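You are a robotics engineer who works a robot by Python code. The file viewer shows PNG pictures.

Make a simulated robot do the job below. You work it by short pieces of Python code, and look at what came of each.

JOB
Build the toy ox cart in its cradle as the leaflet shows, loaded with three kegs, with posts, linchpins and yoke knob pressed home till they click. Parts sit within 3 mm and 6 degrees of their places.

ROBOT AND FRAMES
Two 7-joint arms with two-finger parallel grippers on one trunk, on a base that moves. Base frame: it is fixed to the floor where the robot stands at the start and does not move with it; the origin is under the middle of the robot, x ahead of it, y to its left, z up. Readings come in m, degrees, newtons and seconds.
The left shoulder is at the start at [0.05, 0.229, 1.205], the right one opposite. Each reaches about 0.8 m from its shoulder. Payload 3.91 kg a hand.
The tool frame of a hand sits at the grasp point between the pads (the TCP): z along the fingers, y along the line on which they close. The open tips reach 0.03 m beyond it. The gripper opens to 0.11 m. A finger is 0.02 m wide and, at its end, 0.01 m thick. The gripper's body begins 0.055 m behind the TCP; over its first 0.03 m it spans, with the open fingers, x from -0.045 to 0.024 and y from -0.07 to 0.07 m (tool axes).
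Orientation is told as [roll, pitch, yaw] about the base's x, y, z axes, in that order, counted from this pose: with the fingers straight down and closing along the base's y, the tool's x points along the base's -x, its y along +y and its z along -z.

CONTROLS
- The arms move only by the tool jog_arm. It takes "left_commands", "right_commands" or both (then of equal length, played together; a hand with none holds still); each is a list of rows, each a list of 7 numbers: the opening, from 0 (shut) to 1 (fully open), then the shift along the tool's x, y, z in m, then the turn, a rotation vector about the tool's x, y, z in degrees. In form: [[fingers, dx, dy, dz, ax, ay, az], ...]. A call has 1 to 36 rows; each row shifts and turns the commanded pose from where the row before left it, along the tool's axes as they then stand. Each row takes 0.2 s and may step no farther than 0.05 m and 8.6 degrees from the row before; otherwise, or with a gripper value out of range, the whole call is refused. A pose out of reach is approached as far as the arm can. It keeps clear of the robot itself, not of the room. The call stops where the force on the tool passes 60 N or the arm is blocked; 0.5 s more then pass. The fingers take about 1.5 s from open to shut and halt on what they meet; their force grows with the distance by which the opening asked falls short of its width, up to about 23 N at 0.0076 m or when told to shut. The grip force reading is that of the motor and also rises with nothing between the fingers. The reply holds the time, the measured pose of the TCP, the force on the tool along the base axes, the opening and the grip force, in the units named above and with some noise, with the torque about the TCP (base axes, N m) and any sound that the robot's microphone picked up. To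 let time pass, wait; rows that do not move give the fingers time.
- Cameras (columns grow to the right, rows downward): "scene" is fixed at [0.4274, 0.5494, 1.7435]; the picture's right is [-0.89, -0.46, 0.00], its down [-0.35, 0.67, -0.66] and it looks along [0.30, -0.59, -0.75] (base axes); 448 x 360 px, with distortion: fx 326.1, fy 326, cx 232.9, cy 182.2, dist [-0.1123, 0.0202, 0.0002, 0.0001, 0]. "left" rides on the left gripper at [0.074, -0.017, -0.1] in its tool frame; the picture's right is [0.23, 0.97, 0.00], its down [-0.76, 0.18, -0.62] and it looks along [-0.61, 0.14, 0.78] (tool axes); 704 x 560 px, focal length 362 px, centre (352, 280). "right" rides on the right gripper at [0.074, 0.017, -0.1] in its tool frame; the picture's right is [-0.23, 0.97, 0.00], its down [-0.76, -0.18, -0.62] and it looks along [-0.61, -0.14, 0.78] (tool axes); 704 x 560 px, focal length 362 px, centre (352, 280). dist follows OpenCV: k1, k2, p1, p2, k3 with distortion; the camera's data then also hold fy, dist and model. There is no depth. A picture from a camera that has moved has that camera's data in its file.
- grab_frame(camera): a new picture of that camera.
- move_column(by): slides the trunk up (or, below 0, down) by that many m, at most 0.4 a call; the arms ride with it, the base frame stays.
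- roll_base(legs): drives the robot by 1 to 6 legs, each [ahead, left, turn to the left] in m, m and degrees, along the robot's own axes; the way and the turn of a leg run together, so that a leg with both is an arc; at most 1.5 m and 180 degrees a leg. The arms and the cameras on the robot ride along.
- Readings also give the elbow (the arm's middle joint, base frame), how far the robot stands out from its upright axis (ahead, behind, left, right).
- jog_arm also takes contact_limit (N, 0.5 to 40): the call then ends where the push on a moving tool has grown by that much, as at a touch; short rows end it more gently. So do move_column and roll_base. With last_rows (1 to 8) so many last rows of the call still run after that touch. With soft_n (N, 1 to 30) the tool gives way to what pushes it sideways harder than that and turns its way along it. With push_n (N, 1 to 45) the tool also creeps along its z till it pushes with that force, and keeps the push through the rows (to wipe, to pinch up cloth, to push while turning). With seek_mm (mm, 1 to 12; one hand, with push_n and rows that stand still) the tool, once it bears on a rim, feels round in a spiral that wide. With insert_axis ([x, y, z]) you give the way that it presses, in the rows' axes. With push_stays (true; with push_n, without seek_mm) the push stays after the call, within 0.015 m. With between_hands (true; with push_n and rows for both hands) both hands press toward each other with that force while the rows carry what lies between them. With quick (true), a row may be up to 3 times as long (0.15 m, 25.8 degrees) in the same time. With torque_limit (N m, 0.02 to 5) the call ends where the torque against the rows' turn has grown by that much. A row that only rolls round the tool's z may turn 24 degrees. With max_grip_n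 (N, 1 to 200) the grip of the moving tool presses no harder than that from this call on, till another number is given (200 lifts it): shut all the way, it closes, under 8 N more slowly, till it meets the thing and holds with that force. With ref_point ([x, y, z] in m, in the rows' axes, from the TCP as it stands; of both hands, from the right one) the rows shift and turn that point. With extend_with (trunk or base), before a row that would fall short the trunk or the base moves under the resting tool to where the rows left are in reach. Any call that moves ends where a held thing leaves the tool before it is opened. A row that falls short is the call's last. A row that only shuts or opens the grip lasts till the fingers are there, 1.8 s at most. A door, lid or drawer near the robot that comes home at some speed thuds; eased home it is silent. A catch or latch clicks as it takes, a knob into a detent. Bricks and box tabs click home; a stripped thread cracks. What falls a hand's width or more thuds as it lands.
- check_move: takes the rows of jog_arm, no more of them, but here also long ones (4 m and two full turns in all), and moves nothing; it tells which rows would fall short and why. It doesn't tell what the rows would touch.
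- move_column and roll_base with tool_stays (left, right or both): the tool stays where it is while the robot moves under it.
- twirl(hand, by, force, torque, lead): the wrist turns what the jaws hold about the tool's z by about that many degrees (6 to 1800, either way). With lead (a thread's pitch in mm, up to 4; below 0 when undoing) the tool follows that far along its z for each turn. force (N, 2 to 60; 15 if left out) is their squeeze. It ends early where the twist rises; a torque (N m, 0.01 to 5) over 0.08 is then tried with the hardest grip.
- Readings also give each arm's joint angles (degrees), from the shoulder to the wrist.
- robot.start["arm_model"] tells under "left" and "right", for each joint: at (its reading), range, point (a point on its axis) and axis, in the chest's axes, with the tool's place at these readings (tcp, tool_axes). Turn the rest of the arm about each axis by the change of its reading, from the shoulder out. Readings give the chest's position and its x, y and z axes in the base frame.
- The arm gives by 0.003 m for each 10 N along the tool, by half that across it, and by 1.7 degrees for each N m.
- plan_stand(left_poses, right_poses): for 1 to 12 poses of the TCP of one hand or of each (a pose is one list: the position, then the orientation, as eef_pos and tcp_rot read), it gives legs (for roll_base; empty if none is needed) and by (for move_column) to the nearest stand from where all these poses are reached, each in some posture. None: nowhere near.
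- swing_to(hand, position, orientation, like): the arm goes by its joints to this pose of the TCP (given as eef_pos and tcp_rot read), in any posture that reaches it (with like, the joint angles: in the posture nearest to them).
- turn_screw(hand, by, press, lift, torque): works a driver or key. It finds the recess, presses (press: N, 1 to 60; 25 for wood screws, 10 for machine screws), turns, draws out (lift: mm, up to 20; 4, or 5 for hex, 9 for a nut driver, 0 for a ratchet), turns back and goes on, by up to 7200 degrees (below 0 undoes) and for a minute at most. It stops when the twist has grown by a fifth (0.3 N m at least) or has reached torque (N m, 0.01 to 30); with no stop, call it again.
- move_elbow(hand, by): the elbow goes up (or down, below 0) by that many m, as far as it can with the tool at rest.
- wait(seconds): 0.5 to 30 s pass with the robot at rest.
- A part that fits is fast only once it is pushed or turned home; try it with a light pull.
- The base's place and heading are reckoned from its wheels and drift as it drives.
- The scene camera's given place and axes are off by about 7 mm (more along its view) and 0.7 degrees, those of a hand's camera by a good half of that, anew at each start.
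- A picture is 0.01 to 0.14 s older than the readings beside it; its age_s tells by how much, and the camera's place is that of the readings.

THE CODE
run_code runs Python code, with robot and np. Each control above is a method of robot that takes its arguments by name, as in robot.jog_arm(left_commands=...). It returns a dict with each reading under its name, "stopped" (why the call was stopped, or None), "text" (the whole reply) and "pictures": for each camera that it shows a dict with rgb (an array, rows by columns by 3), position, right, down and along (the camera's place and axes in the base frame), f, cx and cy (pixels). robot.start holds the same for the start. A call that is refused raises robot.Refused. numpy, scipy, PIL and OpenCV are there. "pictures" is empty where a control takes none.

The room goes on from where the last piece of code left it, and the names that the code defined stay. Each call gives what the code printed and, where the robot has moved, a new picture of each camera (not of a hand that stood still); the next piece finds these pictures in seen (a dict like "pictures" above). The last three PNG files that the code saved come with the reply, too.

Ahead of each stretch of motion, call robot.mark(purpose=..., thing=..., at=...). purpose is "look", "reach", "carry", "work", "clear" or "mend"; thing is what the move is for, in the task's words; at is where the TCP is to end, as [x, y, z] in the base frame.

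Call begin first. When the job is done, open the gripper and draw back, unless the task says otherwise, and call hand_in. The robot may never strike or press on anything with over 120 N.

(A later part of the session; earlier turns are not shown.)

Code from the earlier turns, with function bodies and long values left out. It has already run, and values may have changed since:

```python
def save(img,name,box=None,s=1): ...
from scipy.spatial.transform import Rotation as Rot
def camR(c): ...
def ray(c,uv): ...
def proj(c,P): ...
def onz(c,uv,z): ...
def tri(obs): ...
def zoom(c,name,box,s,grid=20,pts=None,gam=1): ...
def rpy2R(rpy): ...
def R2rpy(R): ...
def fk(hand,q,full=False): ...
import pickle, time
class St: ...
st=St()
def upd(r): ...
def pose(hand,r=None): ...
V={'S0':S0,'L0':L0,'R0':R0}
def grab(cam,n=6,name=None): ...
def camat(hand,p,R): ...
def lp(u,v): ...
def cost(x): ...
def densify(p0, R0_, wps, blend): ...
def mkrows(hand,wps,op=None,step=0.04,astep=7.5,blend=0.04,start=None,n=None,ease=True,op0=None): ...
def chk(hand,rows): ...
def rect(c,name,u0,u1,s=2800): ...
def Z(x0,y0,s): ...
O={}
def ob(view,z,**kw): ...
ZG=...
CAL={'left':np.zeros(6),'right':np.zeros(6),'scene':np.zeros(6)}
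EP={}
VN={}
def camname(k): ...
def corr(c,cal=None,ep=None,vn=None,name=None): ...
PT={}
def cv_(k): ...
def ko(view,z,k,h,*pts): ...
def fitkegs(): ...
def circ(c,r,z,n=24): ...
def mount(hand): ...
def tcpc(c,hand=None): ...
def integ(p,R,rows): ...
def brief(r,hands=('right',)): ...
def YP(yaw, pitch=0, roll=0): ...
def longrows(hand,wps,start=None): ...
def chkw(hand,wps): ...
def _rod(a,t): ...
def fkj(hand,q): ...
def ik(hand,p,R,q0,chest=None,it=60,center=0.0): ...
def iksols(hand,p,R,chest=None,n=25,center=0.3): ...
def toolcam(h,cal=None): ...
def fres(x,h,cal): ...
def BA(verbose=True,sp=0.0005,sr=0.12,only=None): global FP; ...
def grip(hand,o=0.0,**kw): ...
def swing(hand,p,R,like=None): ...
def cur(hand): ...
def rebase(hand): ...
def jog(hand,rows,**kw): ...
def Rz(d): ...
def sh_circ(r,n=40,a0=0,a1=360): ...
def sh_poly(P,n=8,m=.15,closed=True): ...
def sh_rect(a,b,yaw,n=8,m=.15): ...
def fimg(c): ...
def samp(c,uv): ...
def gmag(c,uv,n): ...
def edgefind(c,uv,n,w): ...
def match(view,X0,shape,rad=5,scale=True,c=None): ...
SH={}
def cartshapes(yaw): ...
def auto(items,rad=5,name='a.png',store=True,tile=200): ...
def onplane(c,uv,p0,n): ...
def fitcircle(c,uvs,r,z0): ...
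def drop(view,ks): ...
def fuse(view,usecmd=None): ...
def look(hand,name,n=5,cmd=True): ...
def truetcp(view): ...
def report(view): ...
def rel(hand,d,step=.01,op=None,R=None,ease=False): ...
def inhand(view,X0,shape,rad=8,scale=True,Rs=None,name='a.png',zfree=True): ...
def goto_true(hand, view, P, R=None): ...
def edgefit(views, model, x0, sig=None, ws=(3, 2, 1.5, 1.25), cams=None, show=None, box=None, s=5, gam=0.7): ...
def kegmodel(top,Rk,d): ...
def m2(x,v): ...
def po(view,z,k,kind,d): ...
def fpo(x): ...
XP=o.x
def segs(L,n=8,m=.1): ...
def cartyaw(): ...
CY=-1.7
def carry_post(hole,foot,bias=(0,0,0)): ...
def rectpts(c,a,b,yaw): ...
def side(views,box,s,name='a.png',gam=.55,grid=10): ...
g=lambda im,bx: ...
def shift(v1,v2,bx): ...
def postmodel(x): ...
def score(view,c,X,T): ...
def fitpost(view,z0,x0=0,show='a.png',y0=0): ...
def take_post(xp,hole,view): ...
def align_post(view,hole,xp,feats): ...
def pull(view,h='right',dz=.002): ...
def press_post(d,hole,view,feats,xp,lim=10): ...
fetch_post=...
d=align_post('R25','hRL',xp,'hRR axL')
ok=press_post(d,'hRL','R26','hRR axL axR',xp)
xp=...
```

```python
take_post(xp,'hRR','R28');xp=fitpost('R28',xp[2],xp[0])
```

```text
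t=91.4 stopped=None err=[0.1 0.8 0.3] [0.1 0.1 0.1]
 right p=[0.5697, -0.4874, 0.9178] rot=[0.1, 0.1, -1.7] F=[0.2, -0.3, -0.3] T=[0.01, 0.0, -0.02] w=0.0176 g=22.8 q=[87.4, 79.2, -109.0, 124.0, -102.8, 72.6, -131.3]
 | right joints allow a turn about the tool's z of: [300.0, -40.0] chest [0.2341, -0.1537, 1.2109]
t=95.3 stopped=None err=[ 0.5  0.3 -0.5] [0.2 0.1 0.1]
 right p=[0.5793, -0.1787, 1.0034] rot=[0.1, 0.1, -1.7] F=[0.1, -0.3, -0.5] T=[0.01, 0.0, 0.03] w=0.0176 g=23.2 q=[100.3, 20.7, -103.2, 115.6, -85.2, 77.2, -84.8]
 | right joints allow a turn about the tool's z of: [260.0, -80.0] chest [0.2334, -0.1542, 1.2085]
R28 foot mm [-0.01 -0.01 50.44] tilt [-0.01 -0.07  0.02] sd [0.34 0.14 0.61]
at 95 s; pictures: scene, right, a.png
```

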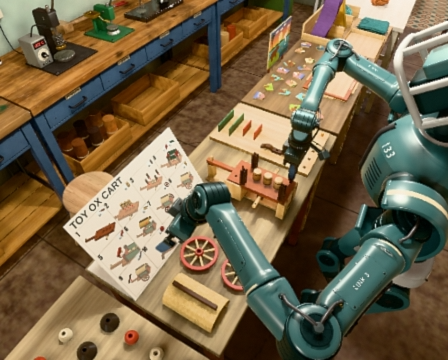

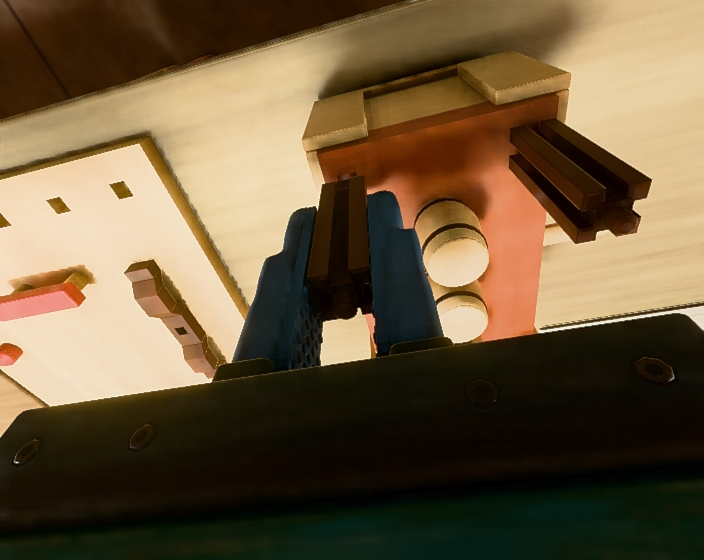

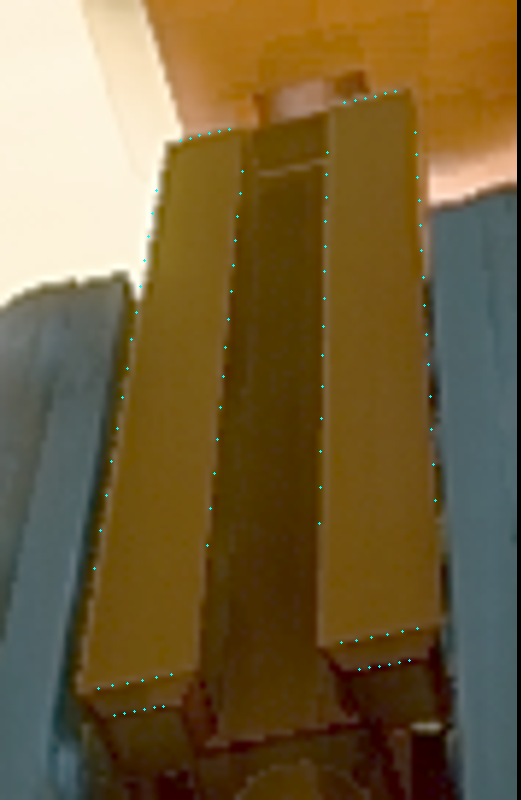

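```python
def corner(a,b,l0=.002,l1=.02,n=14):
    a=np.array(a,float);b=np.array(b,float);return segs([[a*l0,a*l1],[b*l0,b*l1]],n,0)
ex=Rz(CY)@[1,0,0];ey=Rz(CY)@[0,1,0]
cc=np.mean([PT[k] for k in ('hFL','hFR','hRL','hRR')],0);print(cc,(PT['bRL']-cc)@Rz(CY),(PT['bFL']-cc)@Rz(CY),(PT['bFR']-cc)@Rz(CY))
PT['bRR']=cc-.084*ex-.051*ey;ZG['bed'].append('bRR')
SH['bRR']=corner(ex,ey);SH['bRL']=corner(ex,-ey)
SH['hRRp']=segs([[-ex*.0052+ey*.0045,-ex*.0052-ey*.0045],[-ex*.0047+ey*.0052,-ex*.003+ey*.0052]],8,0)
def match_ns(view,k,sh,rad=4):
    u,s,res,q=match(view,PT[k],sh,rad,scale=False);O.setdefault(k,{})[view]=tuple(u);print(view,k,(u-proj(cv_(view),PT[k])).round(1),round(res,2));return q
qs={}
for v,k in (('R14','bRR'),('R15','bRR'),('R25','bRR'),('R28','bRR'),('R28','bRL'),('R25','bRL')): qs[v,k]=match_ns(v,k,SH[k],4)
q=match_ns('R28','hRR',SH['hRRp'],3)
auto([('R28','yh')],rad=6,name='b.png');BA(False);report('R28')
zoom(V['R28'],'a.png',(295,130,395,200),10,10,pts=np.vstack([q,qs['R28','bRR'],proj(cv_('R28'),rectpts(PT['hRR'],.0104,.0104,CY))]),gam=.55)
zoom(V['R28'],'c.png',(510,70,600,150),8,10,pts=qs['R28','bRL'],gam=.55)
p,R=truetcp('R28');d=PT['hRR']-(p+R@(xp[:3]+[0,0,.011]));print(d)
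```

```text
[ 0.649  -0.1398  0.9363] [-0.085   0.0502  0.    ] [0.1241 0.0511 0.    ] [ 0.124  -0.0506  0.    ]
R14 bRR [-1.9 -2.6] 0.09
R15 bRR [-1.9 -2.5] 0.1
R25 bRR [-0.9 -1.8] 0.07
R28 bRR [-1.2 -1.1] 0.11
R28 bRL [-4.5 -4. ] 0.2
R25 bRL [ 3. -1.] 0.11
R28 hRR [-0.6  0.8] 0.16
R28 true [ 0.5789 -0.1782  1.005 ] [ 0.42  0.08 -1.87] | cam [ 0.5 -0.2 -0.7] [-0.22 -0.02  0.27] | read [ 0.4 -0.5 -1.6] [-0.32  0.03  0.17] | cmd [-0.1 -0.5 -0.2] [-0.43 -0.07  0.17]
[ 0.0011 -0.0009 -0.0075]
at 95 s; pictures: b.png, a.png, c.png
```

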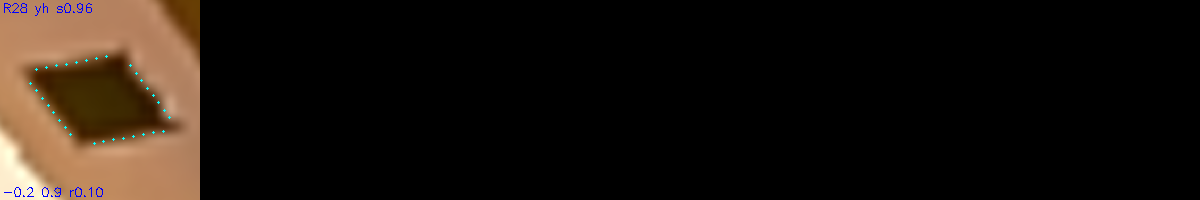

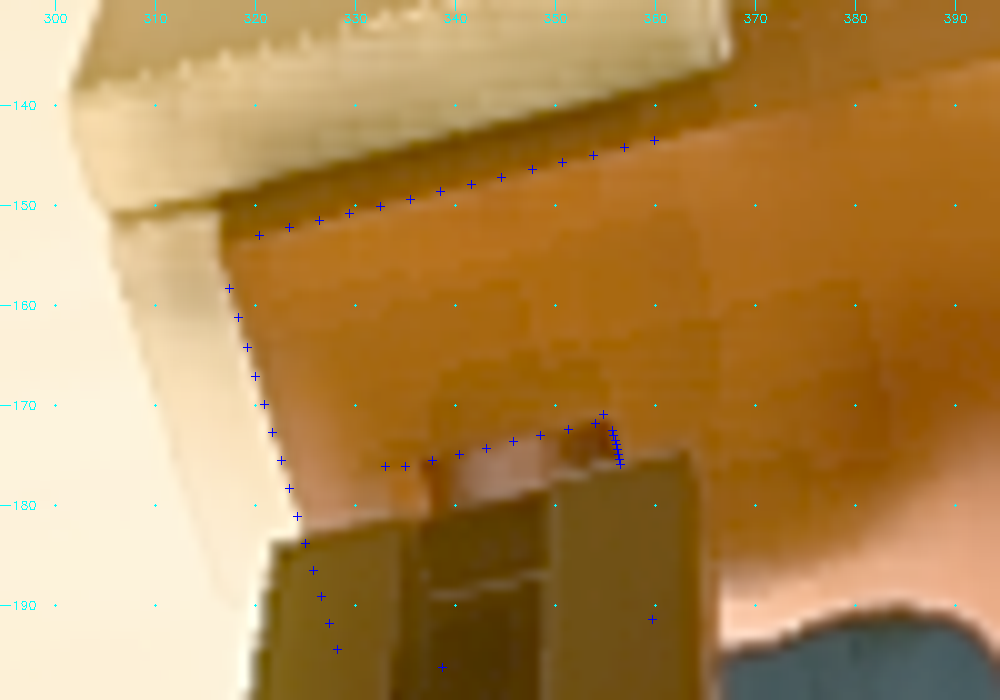

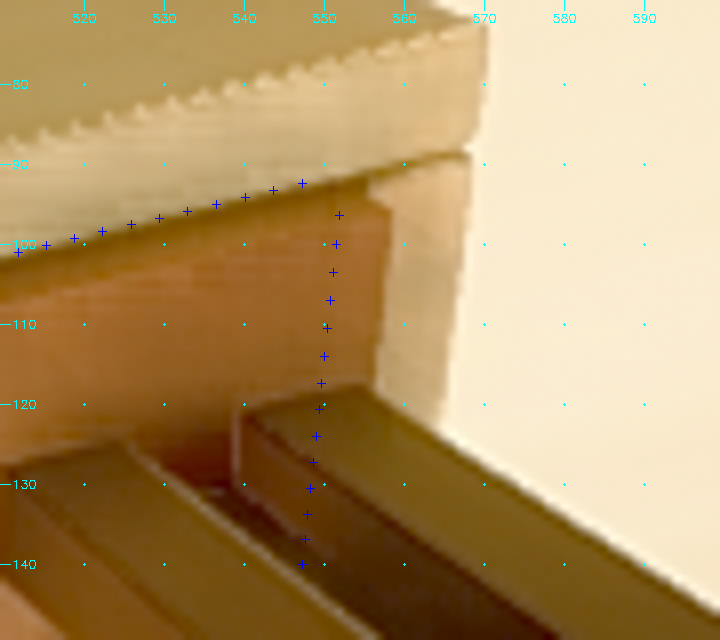

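```python
ob('R28',Z(510,70,8),bRL=(390,210));drop('R25','bRL');BA(False);report('R28')
p,R=truetcp('R28');d=PT['hRR']-(p+R@(xp[:3]+[0,0,.011]));print(d,[(k,(proj(cv_('R28'),PT[k])-O[k]['R28']).round(1)) for k in O if 'R28' in O[k]])
assert np.abs(d[:2]).max()<.002
ok=press_post(d,'hRR','R29','yh',xp)
```

```text
R28 true [ 0.5791 -0.1784  1.0037] [ 0.17  0.12 -1.69] | cam [0.3 0.  0.7] [ 0.03 -0.06  0.08] | read [ 0.2 -0.3 -0.3] [-0.07 -0.02 -0.01] | cmd [-0.3 -0.3  1.2] [-0.17 -0.12 -0.01]
[ 0.0009 -0.0006 -0.0059] [('bRL', array([-0.1, -0. ])), ('yh', array([-0.1, -0.1])), ('hRR', array([0.1, 0. ])), ('bRR', array([ 0.1, -0. ]))]
t=97.3 stopped=None err=[0.1 0.2 2.7] [0.  0.1 0. ]
 right p=[0.5796, -0.1793, 0.9861] rot=[0.0, 0.0, -1.7] F=[0.0, -1.8, 8.0] T=[-0.08, 0.03, -0.02] w=0.0176 g=23.8 q=[98.5, 20.4, -104.7, 115.2, -87.7, 76.0, -84.6]
 | right joints allow a turn about the tool's z of: [260.0, -80.0]
 | heard: snap chest [0.233, -0.1543, 1.2086]
R29 true [ 0.5798 -0.1791  0.9864] [ 0.03  0.02 -1.66] | cam [0.1 0.  0.3] [0.   0.03 0.01] | read [-0.2 -0.2 -0.3] [-0.03 -0.02 -0.04]
R29 foot mm [ 0.08  0.04 50.23] tilt [ 0.   -0.07 -0.01] sd [0.31 0.15 0.6 ]
foot - hole [-0.0003 -0.0002 -0.0002]
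pull [0.43, 0.57, -3.16] [0.5801, -0.1796, 0.9881] []
picture shift [ 0.33 -0.08]
at 99 s; pictures: scene, right, b.png, a.png
```

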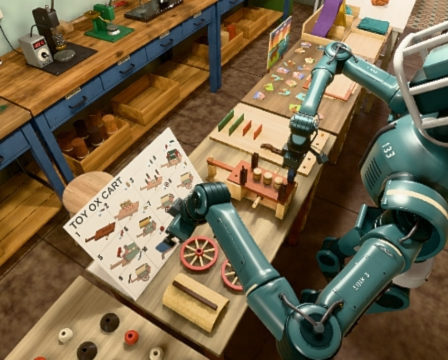

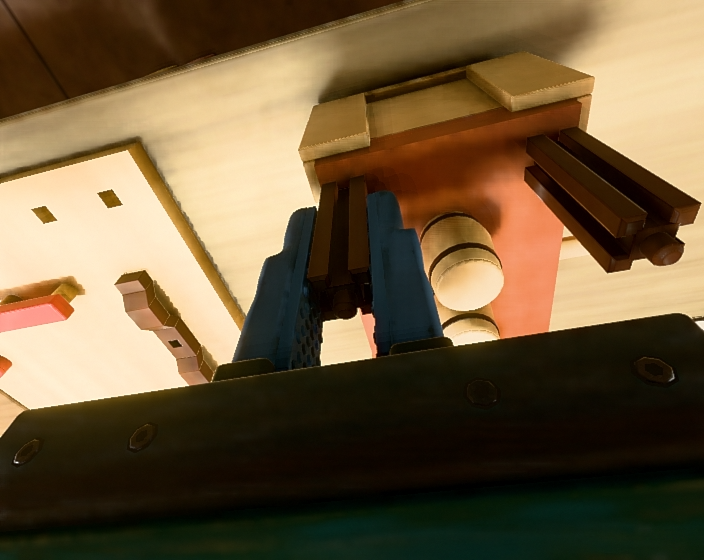

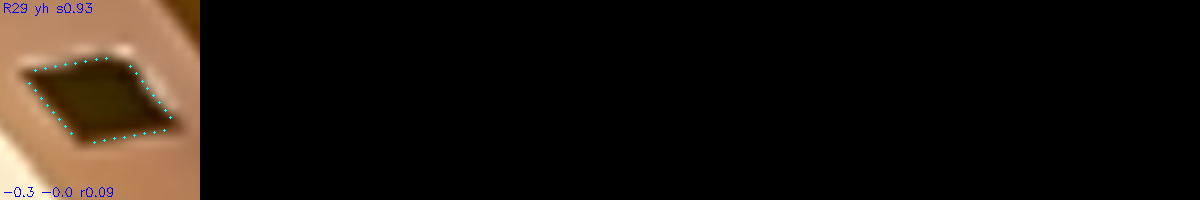

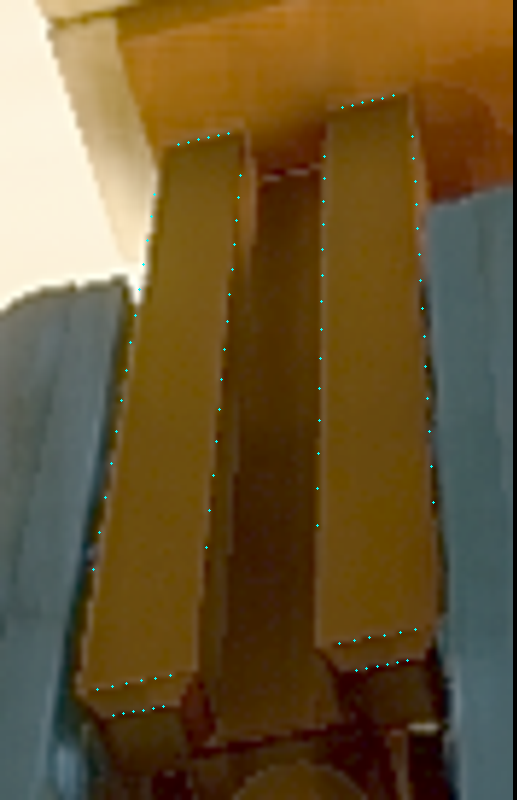

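```python
for k in 'r1bL r1bR r1tL r1tR r2bL r2bR r2tL r2tR g1bL g1bR g1tL g1tR g2bL g2bR g2tL g2tR'.split(): print(k,PT[k])
pickle.dump((V,O,PT,CAL,VN,EP),open('state.pkl','wb'))
b1=(PT['r1bL']+PT['r1bR'])/2+[.0025,0,0];Rb=YP(-91.7)
p,R=cur('right');h=np.array([b1[0],b1[1],.950])
W=[([p[0],p[1],1.09],R),(h+[0,0,.09],Rb),(h,Rb)]
chkw('right',W+[(h+[0,0,.14],Rb),([.581,-.138,1.1],Rb),([.581,-.138,1.0],Rb),([.581,-.138,1.1],Rb),([.857,-.42,1.05],Rb),([.857,-.42,.917],Rb),([.857,-.42,1.05],Rb),([.717,-.142,1.1],Rb),([.717,-.142,1.0],Rb)])
robot.mark(purpose='clear',thing='post',at=[p[0],p[1],1.06])
r=grip('right',0.3)
robot.mark(purpose='reach',thing='end board',at=[h[0],h[1],.917])
r=jog('right',mkrows('right',W,blend=[.03,.05],op=lambda u:.3 if u<1.2 else .2));brief(r)
c=look('right','R30')
```

```text
r1bL [ 0.8044 -0.3836  0.866 ]
r1bR [ 0.8024 -0.455   0.866 ]
r1tL [ 0.8072 -0.3839  0.9015]
r1tR [ 0.8053 -0.4547  0.9015]
r2bL [ 0.8547 -0.3852  0.866 ]
r2bR [ 0.8524 -0.4562  0.866 ]
r2tL [ 0.8572 -0.3857  0.9015]
r2tR [ 0.8551 -0.4559  0.9015]
g1bL [ 0.9054 -0.3602  0.866 ]
g1bR [ 0.9015 -0.4845  0.866 ]
g1tL [ 0.9081 -0.3607  0.9015]
g1tR [ 0.9043 -0.4842  0.9015]
g2bL [ 0.9554 -0.3615  0.866 ]
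g2bR [ 0.9512 -0.4866  0.866 ]
g2tL [ 0.9583 -0.361   0.9015]
g2tR [ 0.9546 -0.4861  0.9015]
every row is in reach
t=103.1 stopped=None err=[ 0.   2.7 -1.5] [-0.1  0.   0.4]
 right p=[0.8061, -0.4183, 0.9474] rot=[0.0, -0.2, -91.3] F=[0.1, 1.0, 0.7] T=[-0.03, 0.02, 0.04] w=0.0217 g=0.1 q=[93.0, 35.8, -110.0, 67.9, -80.7, 74.1, -58.1]
 | right joints allow a turn about the tool's z of: [240.0, -110.0] chest [0.2326, -0.1535, 1.211]
at 103 s; pictures: scene, right
```

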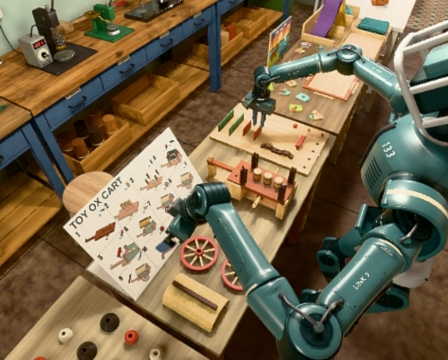

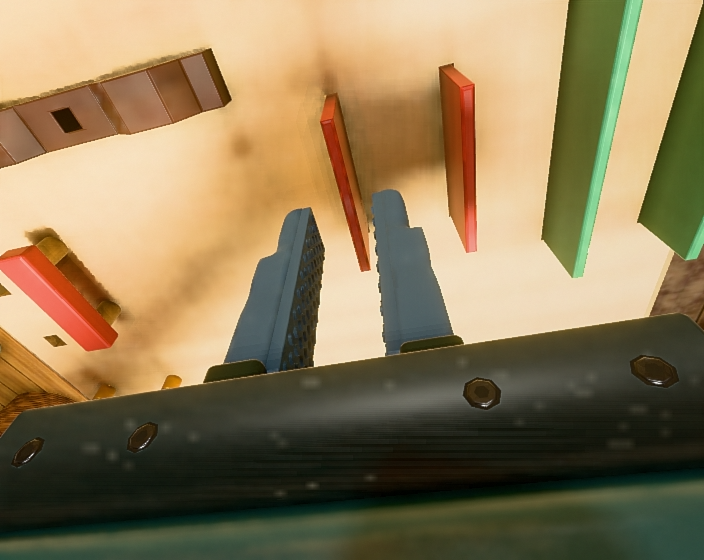

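```python
auto([('R30','yh')],rad=7,name='b.png')
zoom(V['R30'],'a.png',(300,50,500,290),5,10,pts=proj(cv_('R30'),[PT[k] for k in 'r1bL r1tL r1tR r2bL r2bR r2tL r2tR'.split()]),gam=.9)
zoom(V['R30'],'c.png',(520,180,704,300),6,10,pts=proj(cv_('R30'),[PT[k] for k in 'g1bR g1tR g2bR g2tR'.split()]),gam=.9)
```

```text
at 103 s; pictures: b.png, a.png, c.png
```

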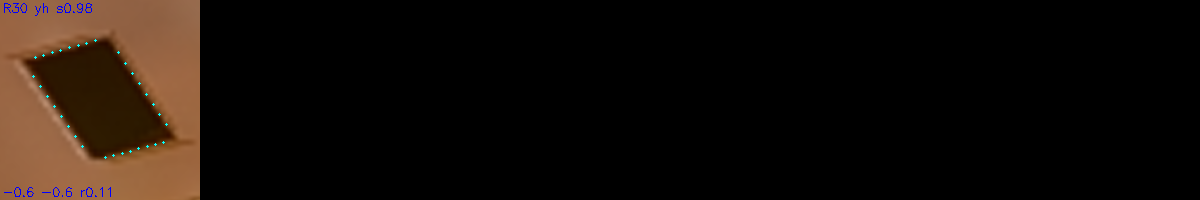

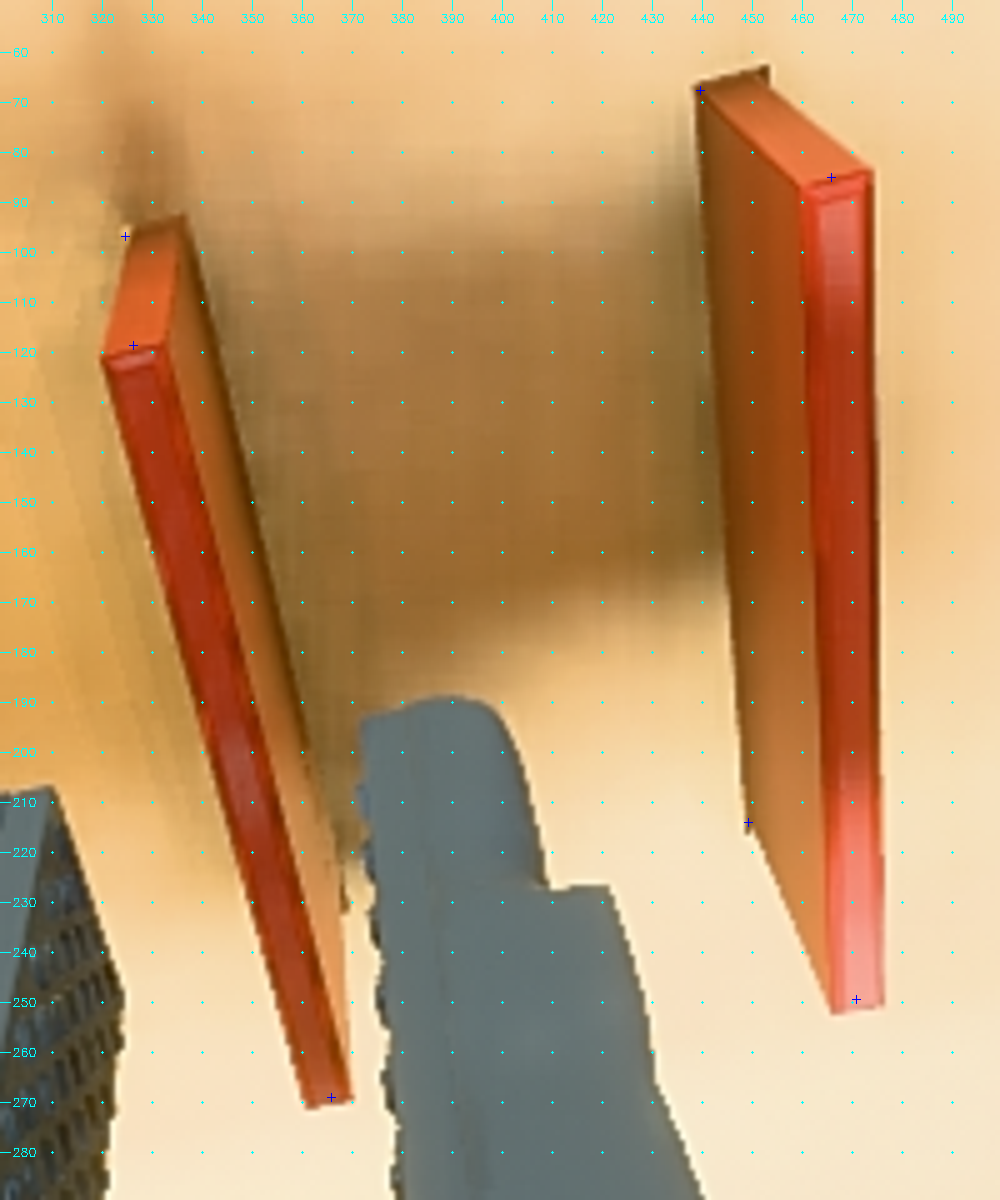

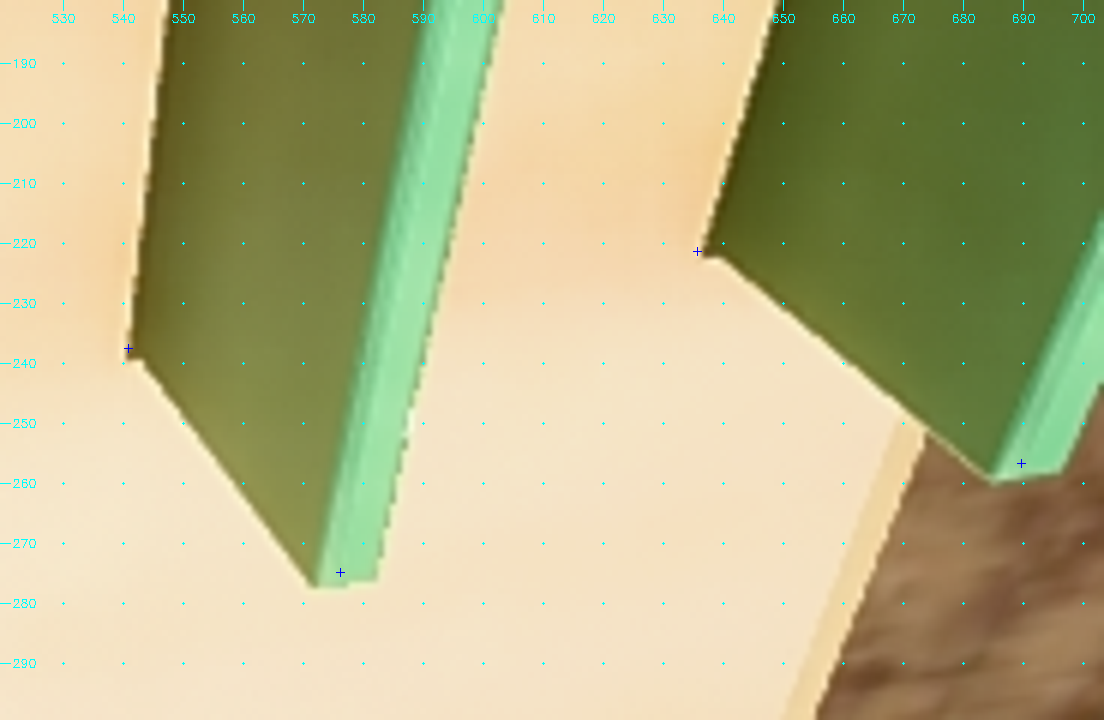

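```python
z=Z(300,50,5);ob('R30',z,r1tL=(134,351),r1tR=(330,1104),r2tL=(837,180),r2tR=(858,1009),r2bL=(693,84),r2bR=(746,833))
ob('R30',Z(520,180,6),g1bR=(127,359),g1tR=(346,584),g2bR=(701,258),g2tR=(1027,477))
BA();report('R30')
for k in 'r1tL r1tR r2tL r2tR g1tL g1tR g2tL g2tR'.split(): print(k,PT[k])
c=cv_('R30');zt=PT['r1tL'][2]
for a,b in (((102,357),(165,345)),((801,187),(873,171)),((831,1014),(885,1004))): print(np.linalg.norm(onz(c,z(*a),zt)-onz(c,z(*b),zt)))
```

```text
left [ 0.8  1.7 -0.4] [-0.22  0.08  0.29] sd [0.4 0.3 0.9] [0.1  0.11 0.08]
right [-5.9  1.5  7.5] [ 0.19 -0.23  0.25] sd [0.3 0.2 0.8] [0.05 0.06 0.05]
scene [-1.6  0.9  1.3] [-0.43  0.7   0.21] sd [4.  2.5 4.2] [0.17 0.25 0.11]
finger [0.0096 0.0013 0.0302] [np.float64(0.8), np.float64(1.6)]
ep 0 [ 0.0058 -0.0011  0.0034]
L0 rms 0.55 [0.2 0.4 0. ] [0.   0.05 0.08] [('roofF', array([-0.4, -1.6]))]
L1 rms 0.40 [-0.3  0.3  0.2] [-0.04 -0.06  0.09] []
L2 rms 0.19 [-0.   0.3 -0.3] [0.11 0.06 0.06] []
R0 rms 0.52 [-0.1 -0.4  0.6] [-0.12 -0.01 -0.04] [('p1', array([0.7, 1. ]))]
R1 rms 0.32 [ 0.3  0.3 -0.4] [0.04 0.09 0.12] []
R10 rms 0.08 [-0.1 -0.3  0.4] [-0.02 -0.03 -0.01] []
R11 rms 0.06 [ 0.  -0.   0.5] [-0.   -0.05  0.02] []
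R12 rms 0.10 [-0.2 -0.   0.1] [0.02 0.01 0.  ] []
R14 rms 0.13 [ 0.4 -0.1 -0.4] [-0.07 -0.02  0.09] []
R15 rms 0.11 [ 0.  -0.2  0.3] [-0.05 -0.02  0.01] []
R16 rms 0.30 [ 0.2 -0.1 -0.6] [ 0.01 -0.07 -0.06] []
R18 rms 0.09 [ 0.3 -0.1  0.3] [-0.06 -0.05  0.06] []
R19 rms 0.07 [-0.2 -0.3  0.1] [-0.05  0.02 -0.06] []
R2 rms 0.36 [ 0.7 -0.3 -0.6] [ 0.03 -0.1  -0.09] []
R22 rms 0.13 [-0.   0.   0.3] [-0.06  0.   -0.07] []
R23 rms 0.08 [ 0.2 -0.1  0. ] [ 0.   -0.03 -0.09] []
R25 rms 0.05 [0.4 0.1 0.1] [ 0.   -0.07  0.05] []
R26 rms 0.09 [-0.1  0.2 -0.2] [ 0.07  0.02 -0.04] []
R28 rms 0.13 [ 0.   0.2 -0.4] [ 0.02  0.04 -0.05] []
R29 rms 0.02 [ 0.  0. -0.] [ 0.01 -0.01  0.01] []
R3 rms 0.13 [-0.5  0.6 -0.3] [ 0.15  0.08 -0.07] []
R30 rms 0.39 [-0.  -0.1 -0.4] [0.05 0.05 0.07] [('r2bL', array([0.6, 0.9]))]
R4 rms 0.32 [-0.5  0.2  0.4] [ 0.08  0.04 -0.04] []
R5 rms 0.30 [ 0.1 -0.2  0. ] [-0.03 -0.02 -0.06] []
R6 rms 0.11 [-0.3 -0.1 -0.1] [-0.07  0.02  0.02] []
R7 rms 0.16 [-0.5 -0.4  0.3] [-0.01 -0.01  0.07] []
S0 rms 0.19 [-0.  0.  0.] [-0.  0.  0.] []
{'ax': (0.9179, 0.0008), 'bed': (0.9363, 0.0008), 'btop': (0.9019, 0.0009), 'kegtop': (0.9129, 0.0012), 'pin': (0.879, 0.001), 'pole': (0.9328, 0.0015), 'ptop': (0.9353, 0.0009), 'seat': (0.8933, 0.0012), 'tray': (0.8664, 0.0009), 'w': (0.8753, 0.0013)}
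R30 true [ 0.806  -0.4181  0.9481] [ -0.07  -0.08 -91.25] | cam [-0.   1.5  0.4] [ 0.01 -0.03 -0.09] | read [ 0.1 -0.2 -0.7] [-0.12 -0.06 -0.05] | cmd [-0.1 -1.2  1.9] [ 0.08 -0.07 -0.45]
r1tL [ 0.8071 -0.384   0.9019]
r1tR [ 0.8051 -0.4546  0.9019]
r2tL [ 0.8571 -0.3856  0.9019]
r2tR [ 0.8549 -0.456   0.9019]
g1tL [ 0.9076 -0.3608  0.9019]
g1tR [ 0.9041 -0.4842  0.9019]
g2tL [ 0.9577 -0.361   0.9019]
g2tR [ 0.9542 -0.4861  0.9019]
0.004683377969067149
0.004840132731176958
0.004889120082290839
at 103 s; pictures: none, as the robot has not moved
```

```python
def goto_pose(hand,view,P,Rw,k=1.0):
    p,Rt=truetcp(view);pc,Rc_=st.cmd[hand]
    return np.array(P)+(pc-p),Rot.from_rotvec(k*Rot.from_matrix(Rc_@Rt.T).as_rotvec()).as_matrix()@Rw
g=(PT['r1tL']+PT['r1tR'])/2+[0,0,.0172]
r=jog('right',mkrows('right',[goto_pose('right','R30',g,YP(-91.6),.6)],step=.015,op=.15));brief(r)
r=grip('right',0,max_grip_n=200);brief(r)
c=look('right','R31')
zoom(V['R31'],'a.png',(290,90,410,330),4.5,10,gam=.8)
```

```text
t=104.2 stopped=None err=[ 1.4  1.4 -1.5] [-0.1  0.   0.2]
 right p=[0.8062, -0.4199, 0.9196] rot=[0.0, -0.1, -91.7] F=[-0.3, -0.2, -0.5] T=[-0.02, 0.02, 0.01] w=0.0165 g=0.0 q=[89.8, 34.9, -110.4, 65.9, -81.6, 71.4, -58.4]
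 | right joints allow a turn about the tool's z of: [240.0, -110.0] chest [0.2326, -0.1535, 1.211]
t=104.8 stopped=None err=[ 1.1  1.2 -1.8] [-0.1  0.1  0.2]
 right p=[0.806, -0.42, 0.9193] rot=[0.0, -0.1, -91.7] F=[-0.5, -0.5, -0.6] T=[-0.01, -0.05, 0.0] w=0.0038 g=23.0 q=[89.8, 35.0, -110.4, 65.9, -81.6, 71.4, -58.4]
 | left_mean force: [-0.13, 0.16, -0.23]
 | right_mean force: [-0.05, 0.23, 0.01]
 | right joints allow a turn about the tool's z of: [240.0, -110.0] chest [0.2326, -0.1535, 1.211]
at 105 s; pictures: scene, right, a.png
```

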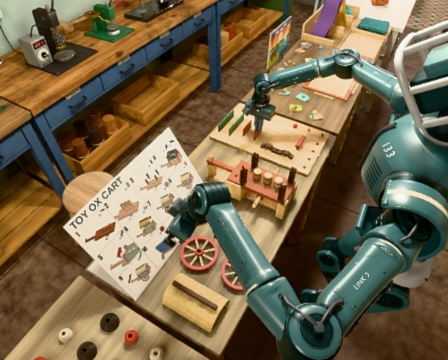

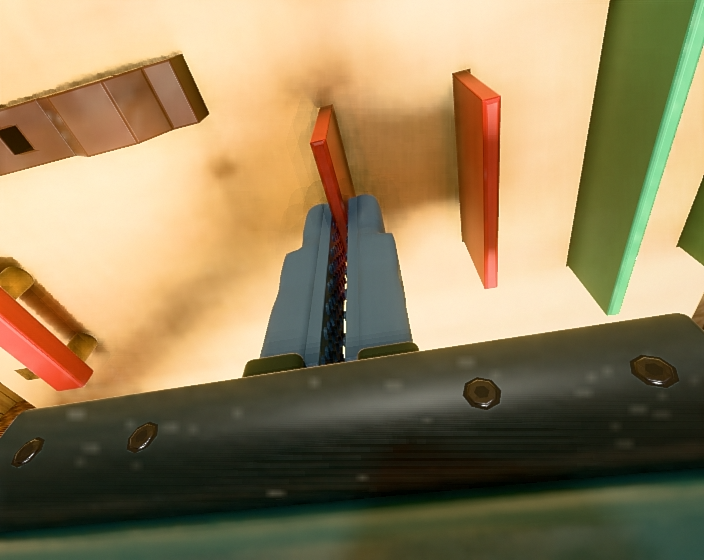

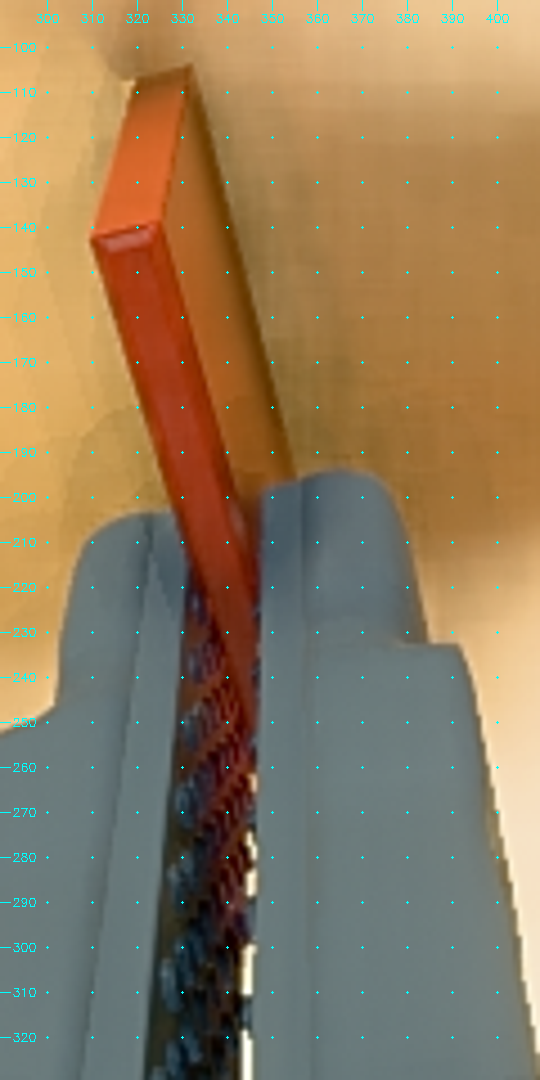

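```python
ob('R31',Z(0,0,1),)
p,R=cur('right');cRear=(PT['hRL']+PT['hRR'])/2;cFront=(PT['hFL']+PT['hFR'])/2
def lift_carry(tg,Rt,top,thing,hand='right',z_end=None,pre=(.003,.005,.008),blend=(.06,.025),mid=None):
    p,R=cur(hand);robot.mark(purpose='carry',thing=thing,at=[tg[0],tg[1],z_end or tg[2]])
    rows=[[st.open[hand],*map(float,R.T@[0,0,z]),0,0,0] for z in pre];s=integ(p,R,rows)
    W=[([p[0],p[1],top],R)]+(mid or [])+[([tg[0],tg[1],top],Rt),(tg,Rt)]
    rows+=mkrows(hand,W,blend=[blend[0]]+[.08]*len(mid or [])+[blend[1]],start=s)
    r=jog(hand,rows);brief(r,[hand]);return r
lift_carry(np.array([cRear[0],cRear[1],1.079]),YP(-91.7),1.115,'end board',z_end=1.0)
c=look('right','R32')
```

```text
t=108.9 stopped=None err=[-1.1 -0.2 -0.7] [0.2 0.  0. ]
 right p=[0.5812, -0.1381, 1.0784] rot=[-0.2, 0.1, -91.8] F=[0.4, -0.4, 0.0] T=[0.03, 0.01, -0.04] w=0.0038 g=22.6 q=[113.4, 13.2, -102.0, 108.6, -69.9, 77.1, 2.6]
 | right joints allow a turn about the tool's z of: [210.0, -180.0] chest [0.2332, -0.1545, 1.2094]
at 109 s; pictures: scene, right
```

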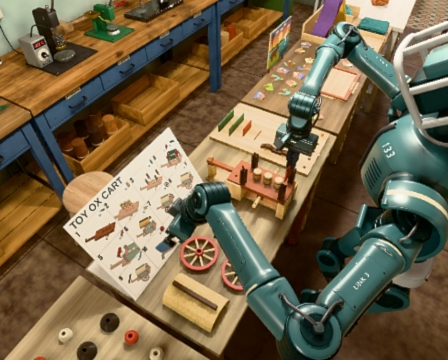

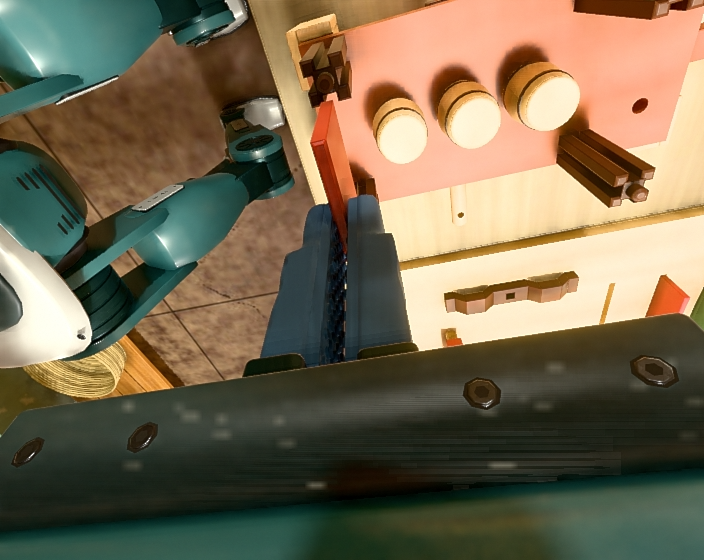

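```python
auto([('R32','sR axR yh')],rad=6,name='b.png');BA(False);report('R32')
HB=.0639
def posttop_pts(c,yaw=CY):
    P=[]
    for sx in (-1,1):
        for sy in (-1,1): P.append(c+[0,0,HB]+Rz(yaw)@[sx*.006,sy*.006,0])
    return P+[c+[0,0,.0699]]
c=cv_('R32')
zoom(V['R32'],'a.png',(285,20,395,210),6,10,pts=proj(c,posttop_pts(PT['hRL'])+posttop_pts(PT['hRR'])),gam=.6)
zoom(V['R32'],'c.png',(540,110,680,220),7,10,pts=proj(c,posttop_pts(PT['hFR'])),gam=.6)
```

```text
R32 true [ 0.5808 -0.1381  1.0784] [ -0.13   0.12 -91.77] | cam [-0.6  0.  -0.1] [ 0.06 -0.09  0.11] | read [ 0.4 -0.   0. ] [-0.01  0.07 -0.03] | cmd [0.4 0.2 0.6] [-0.12 -0.13  0.07]
at 109 s; pictures: b.png, a.png, c.png
```

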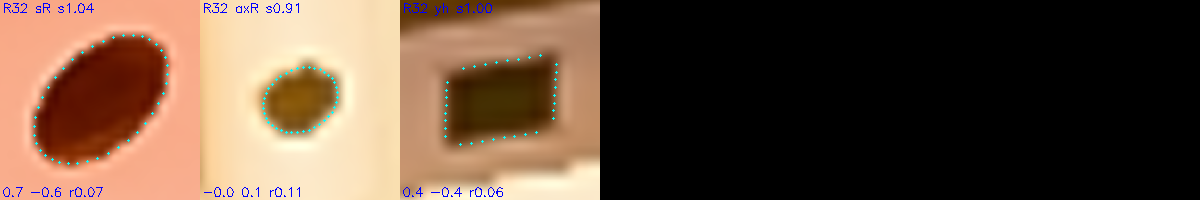

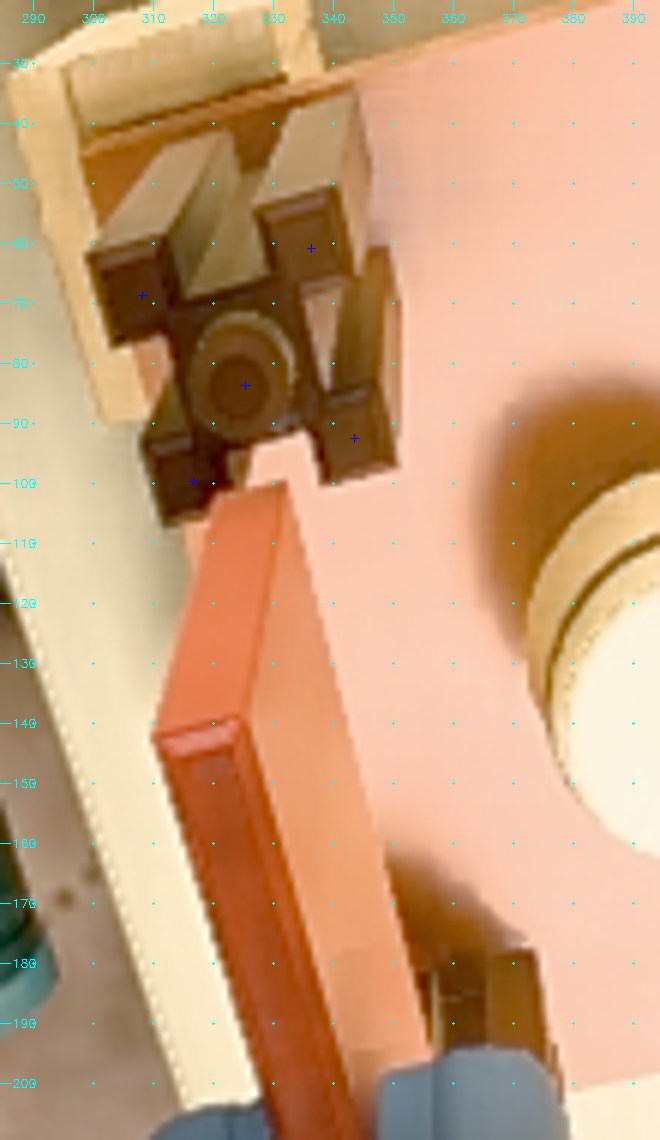

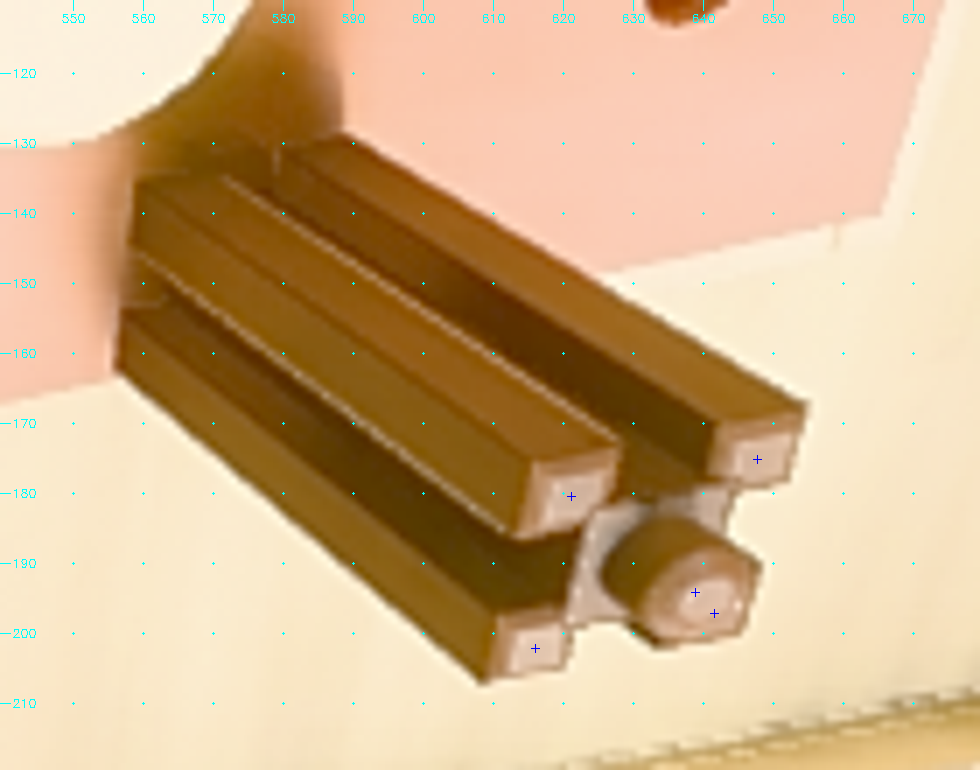

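```python
def boardmodel(x):
    # x: near-end x, y, top z, yaw, roll, pitch, height, half thickness
    xe,y0,zt,H,t=x[0],x[1],x[2],x[6],x[7]
    L=[[(0,-t,.001),(0,-t,H)],[(0,t,.001),(0,t,H)],[(0,-t,H),(0,t,H)],[(0,-t,.001),(0,t,.001)],[(-.001,-t,.001),(-.018,-t,.001)],[(-.001,t,.001),(-.018,t,.001)],[(-.001,t,H),(-.036,t,H)]]
    X,T=segs(L,10,.12);R=Rot.from_rotvec([x[4],x[5],x[3]]).as_matrix();return np.array([xe,y0,zt])+X@R.T,T@R.T
tc=toolcam('right');z=Z(285,20,6)
e=onz(tc,z(197,725),.0184);print('top near end',e)
print('bottom',onplane(tc,z(252,487),e,np.array([1.,0,0])))
xb,sd=edgefit(['R32'],lambda x,v:boardmodel(x),[e[0],0,.0174,0,0,0,.048,.0024],[.001,.0005,.0004,.005,.005,.003,.003,.0002],ws=(2,1.5,1.25),cams={'R32':tc},show='a.png');print(xb,sd)
```

```text
top near end [ 0.0358 -0.0001  0.0184]
bottom [ 0.0358 -0.0002  0.0677]
[ 0.0356 -0.0001  0.0173 -0.0005  0.0035  0.0016  0.051   0.0025] [0.0002 0.0001 0.0004 0.0041 0.0028 0.0028 0.001  0.    ]
at 109 s; pictures: a.png
```

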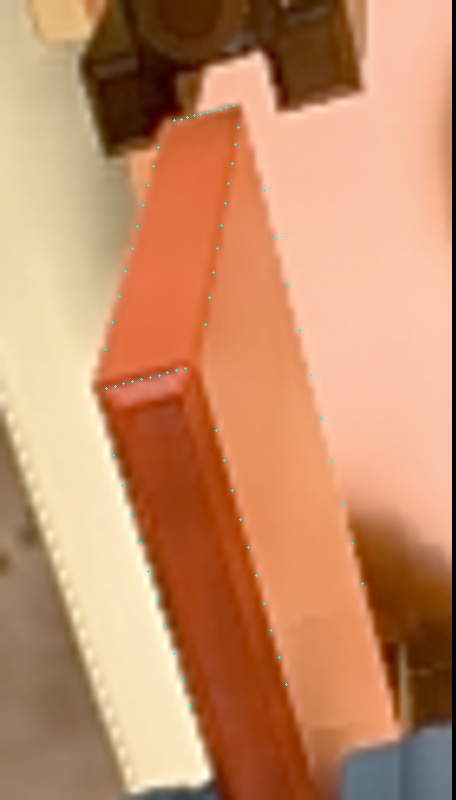

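```python
def slide_board(view,xb,half,center,yaw,thing,lim=4):
    p,R=truetcp(view);Rb_=Rot.from_rotvec([xb[4],xb[5],xb[3]]).as_matrix()
    bot=p+R@(xb[:3]+Rb_@[-half,0,xb[6]]);d=center-bot
    ax=R@Rb_@[1,0,0];dy=((yaw+180)-np.degrees(np.arctan2(ax[1],ax[0]))+180)%360-180
    print('d',d,'dyaw',dy,'board up',(R@Rb_@[0,0,-1]).round(4))
    pc,Rc_=cur('right');Rn=Rz(dy)@Rc_ if abs(dy)>.25 else Rc_
    robot.mark(purpose='carry',thing=thing,at=list(pc+d))
    rows=mkrows('right',[(pc+[d[0],d[1],-.004],Rn),(pc+[d[0],d[1],d[2]-.005],Rn)],step=.005,ease=False,blend=.001)
    r=jog('right',rows,contact_limit=lim);brief(r);return r
r=slide_board('R32',xb,.0353,cRear,-91.7,'end board')
c=look('right','R33',cmd=False)
```

```text
d [ 0.0008 -0.0003 -0.0737] dyaw 0.043818222639743 board up [ 0.0057 -0.0038  1.    ]
t=110.3 stopped=stopped in row 5 (right hand): the force on the tool changed by as much as was asked; the commanded pose now lies on the row's line, as far along as the tool got err=[-0.1 -0.4 64.5] [0.2 0.  0.1]
 right p=[0.5819, -0.1387, 1.0652] rot=[-0.2, 0.1, -91.8] F=[0.1, 0.1, -0.5] T=[0.02, 0.01, -0.02] w=0.0038 g=23.3 q=[112.1, 13.1, -103.2, 108.9, -71.6, 76.0, 3.0]
 | right joints allow a turn about the tool's z of: [210.0, -170.0]
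 | stopped in row 5 (right hand): the force on the tool changed by as much as was asked; the commanded pose now lies on the row's line, as far along as the tool got chest [0.2333, -0.1545, 1.2094]
at 110 s; pictures: scene, right
```

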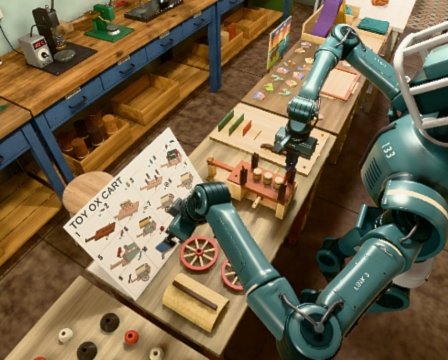

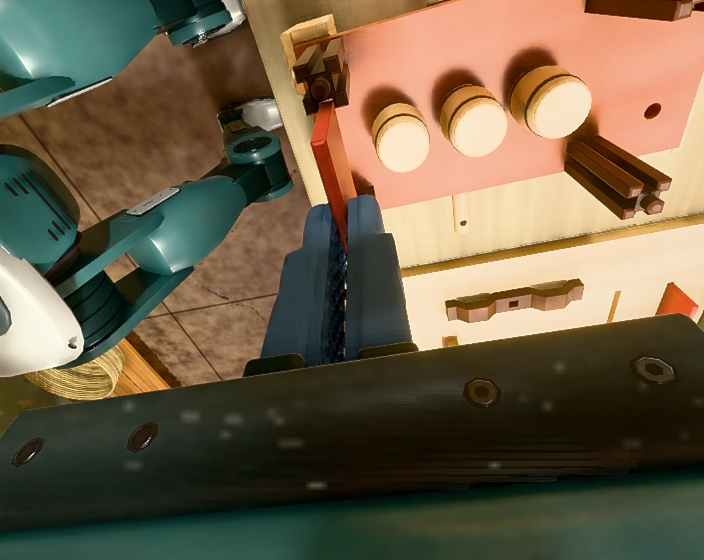

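```python
auto([('R33','sR axR yh')],rad=6,name='b.png');BA(False);report('R33')
xb2,sd=edgefit(['R33'],lambda x,v:boardmodel(x),xb,[.001,.0005,.0004,.005,.005,.005,.0002,.0002],ws=(2,1.5,1.25),cams={'R33':tc},show='c.png');print(xb,'\n',xb2,sd)
c=cv_('R33');p,R=truetcp('R33')
print('bottom centre - target',p+R@(xb2[:3]+Rot.from_rotvec([xb2[4],xb2[5],xb2[3]]).as_matrix()@[-.0353,0,xb2[6]])-cRear)
zoom(V['R33'],'a.png',(285,45,365,135),12,10,pts=proj(c,posttop_pts(PT['hRL'])),gam=.45)
```

```text
R33 true [ 0.5819 -0.1387  1.065 ] [ -0.13   0.1  -91.75] | cam [ 0.   0.2 -0.1] [ 0.1  -0.08  0.11] | read [-0.   0.   0.2] [ 0.01  0.07 -0.05]
[ 0.0356 -0.0001  0.0173 -0.0005  0.0035  0.0016  0.051   0.0025] 
 [ 0.0355 -0.0001  0.0174 -0.0013  0.0068  0.0012  0.051   0.0025] [0.0001 0.0001 0.0004 0.0041 0.0022 0.0024 0.0002 0.    ]
bottom centre - target [ 0.0001 -0.0005  0.0603]
at 110 s; pictures: b.png, c.png, a.png
```

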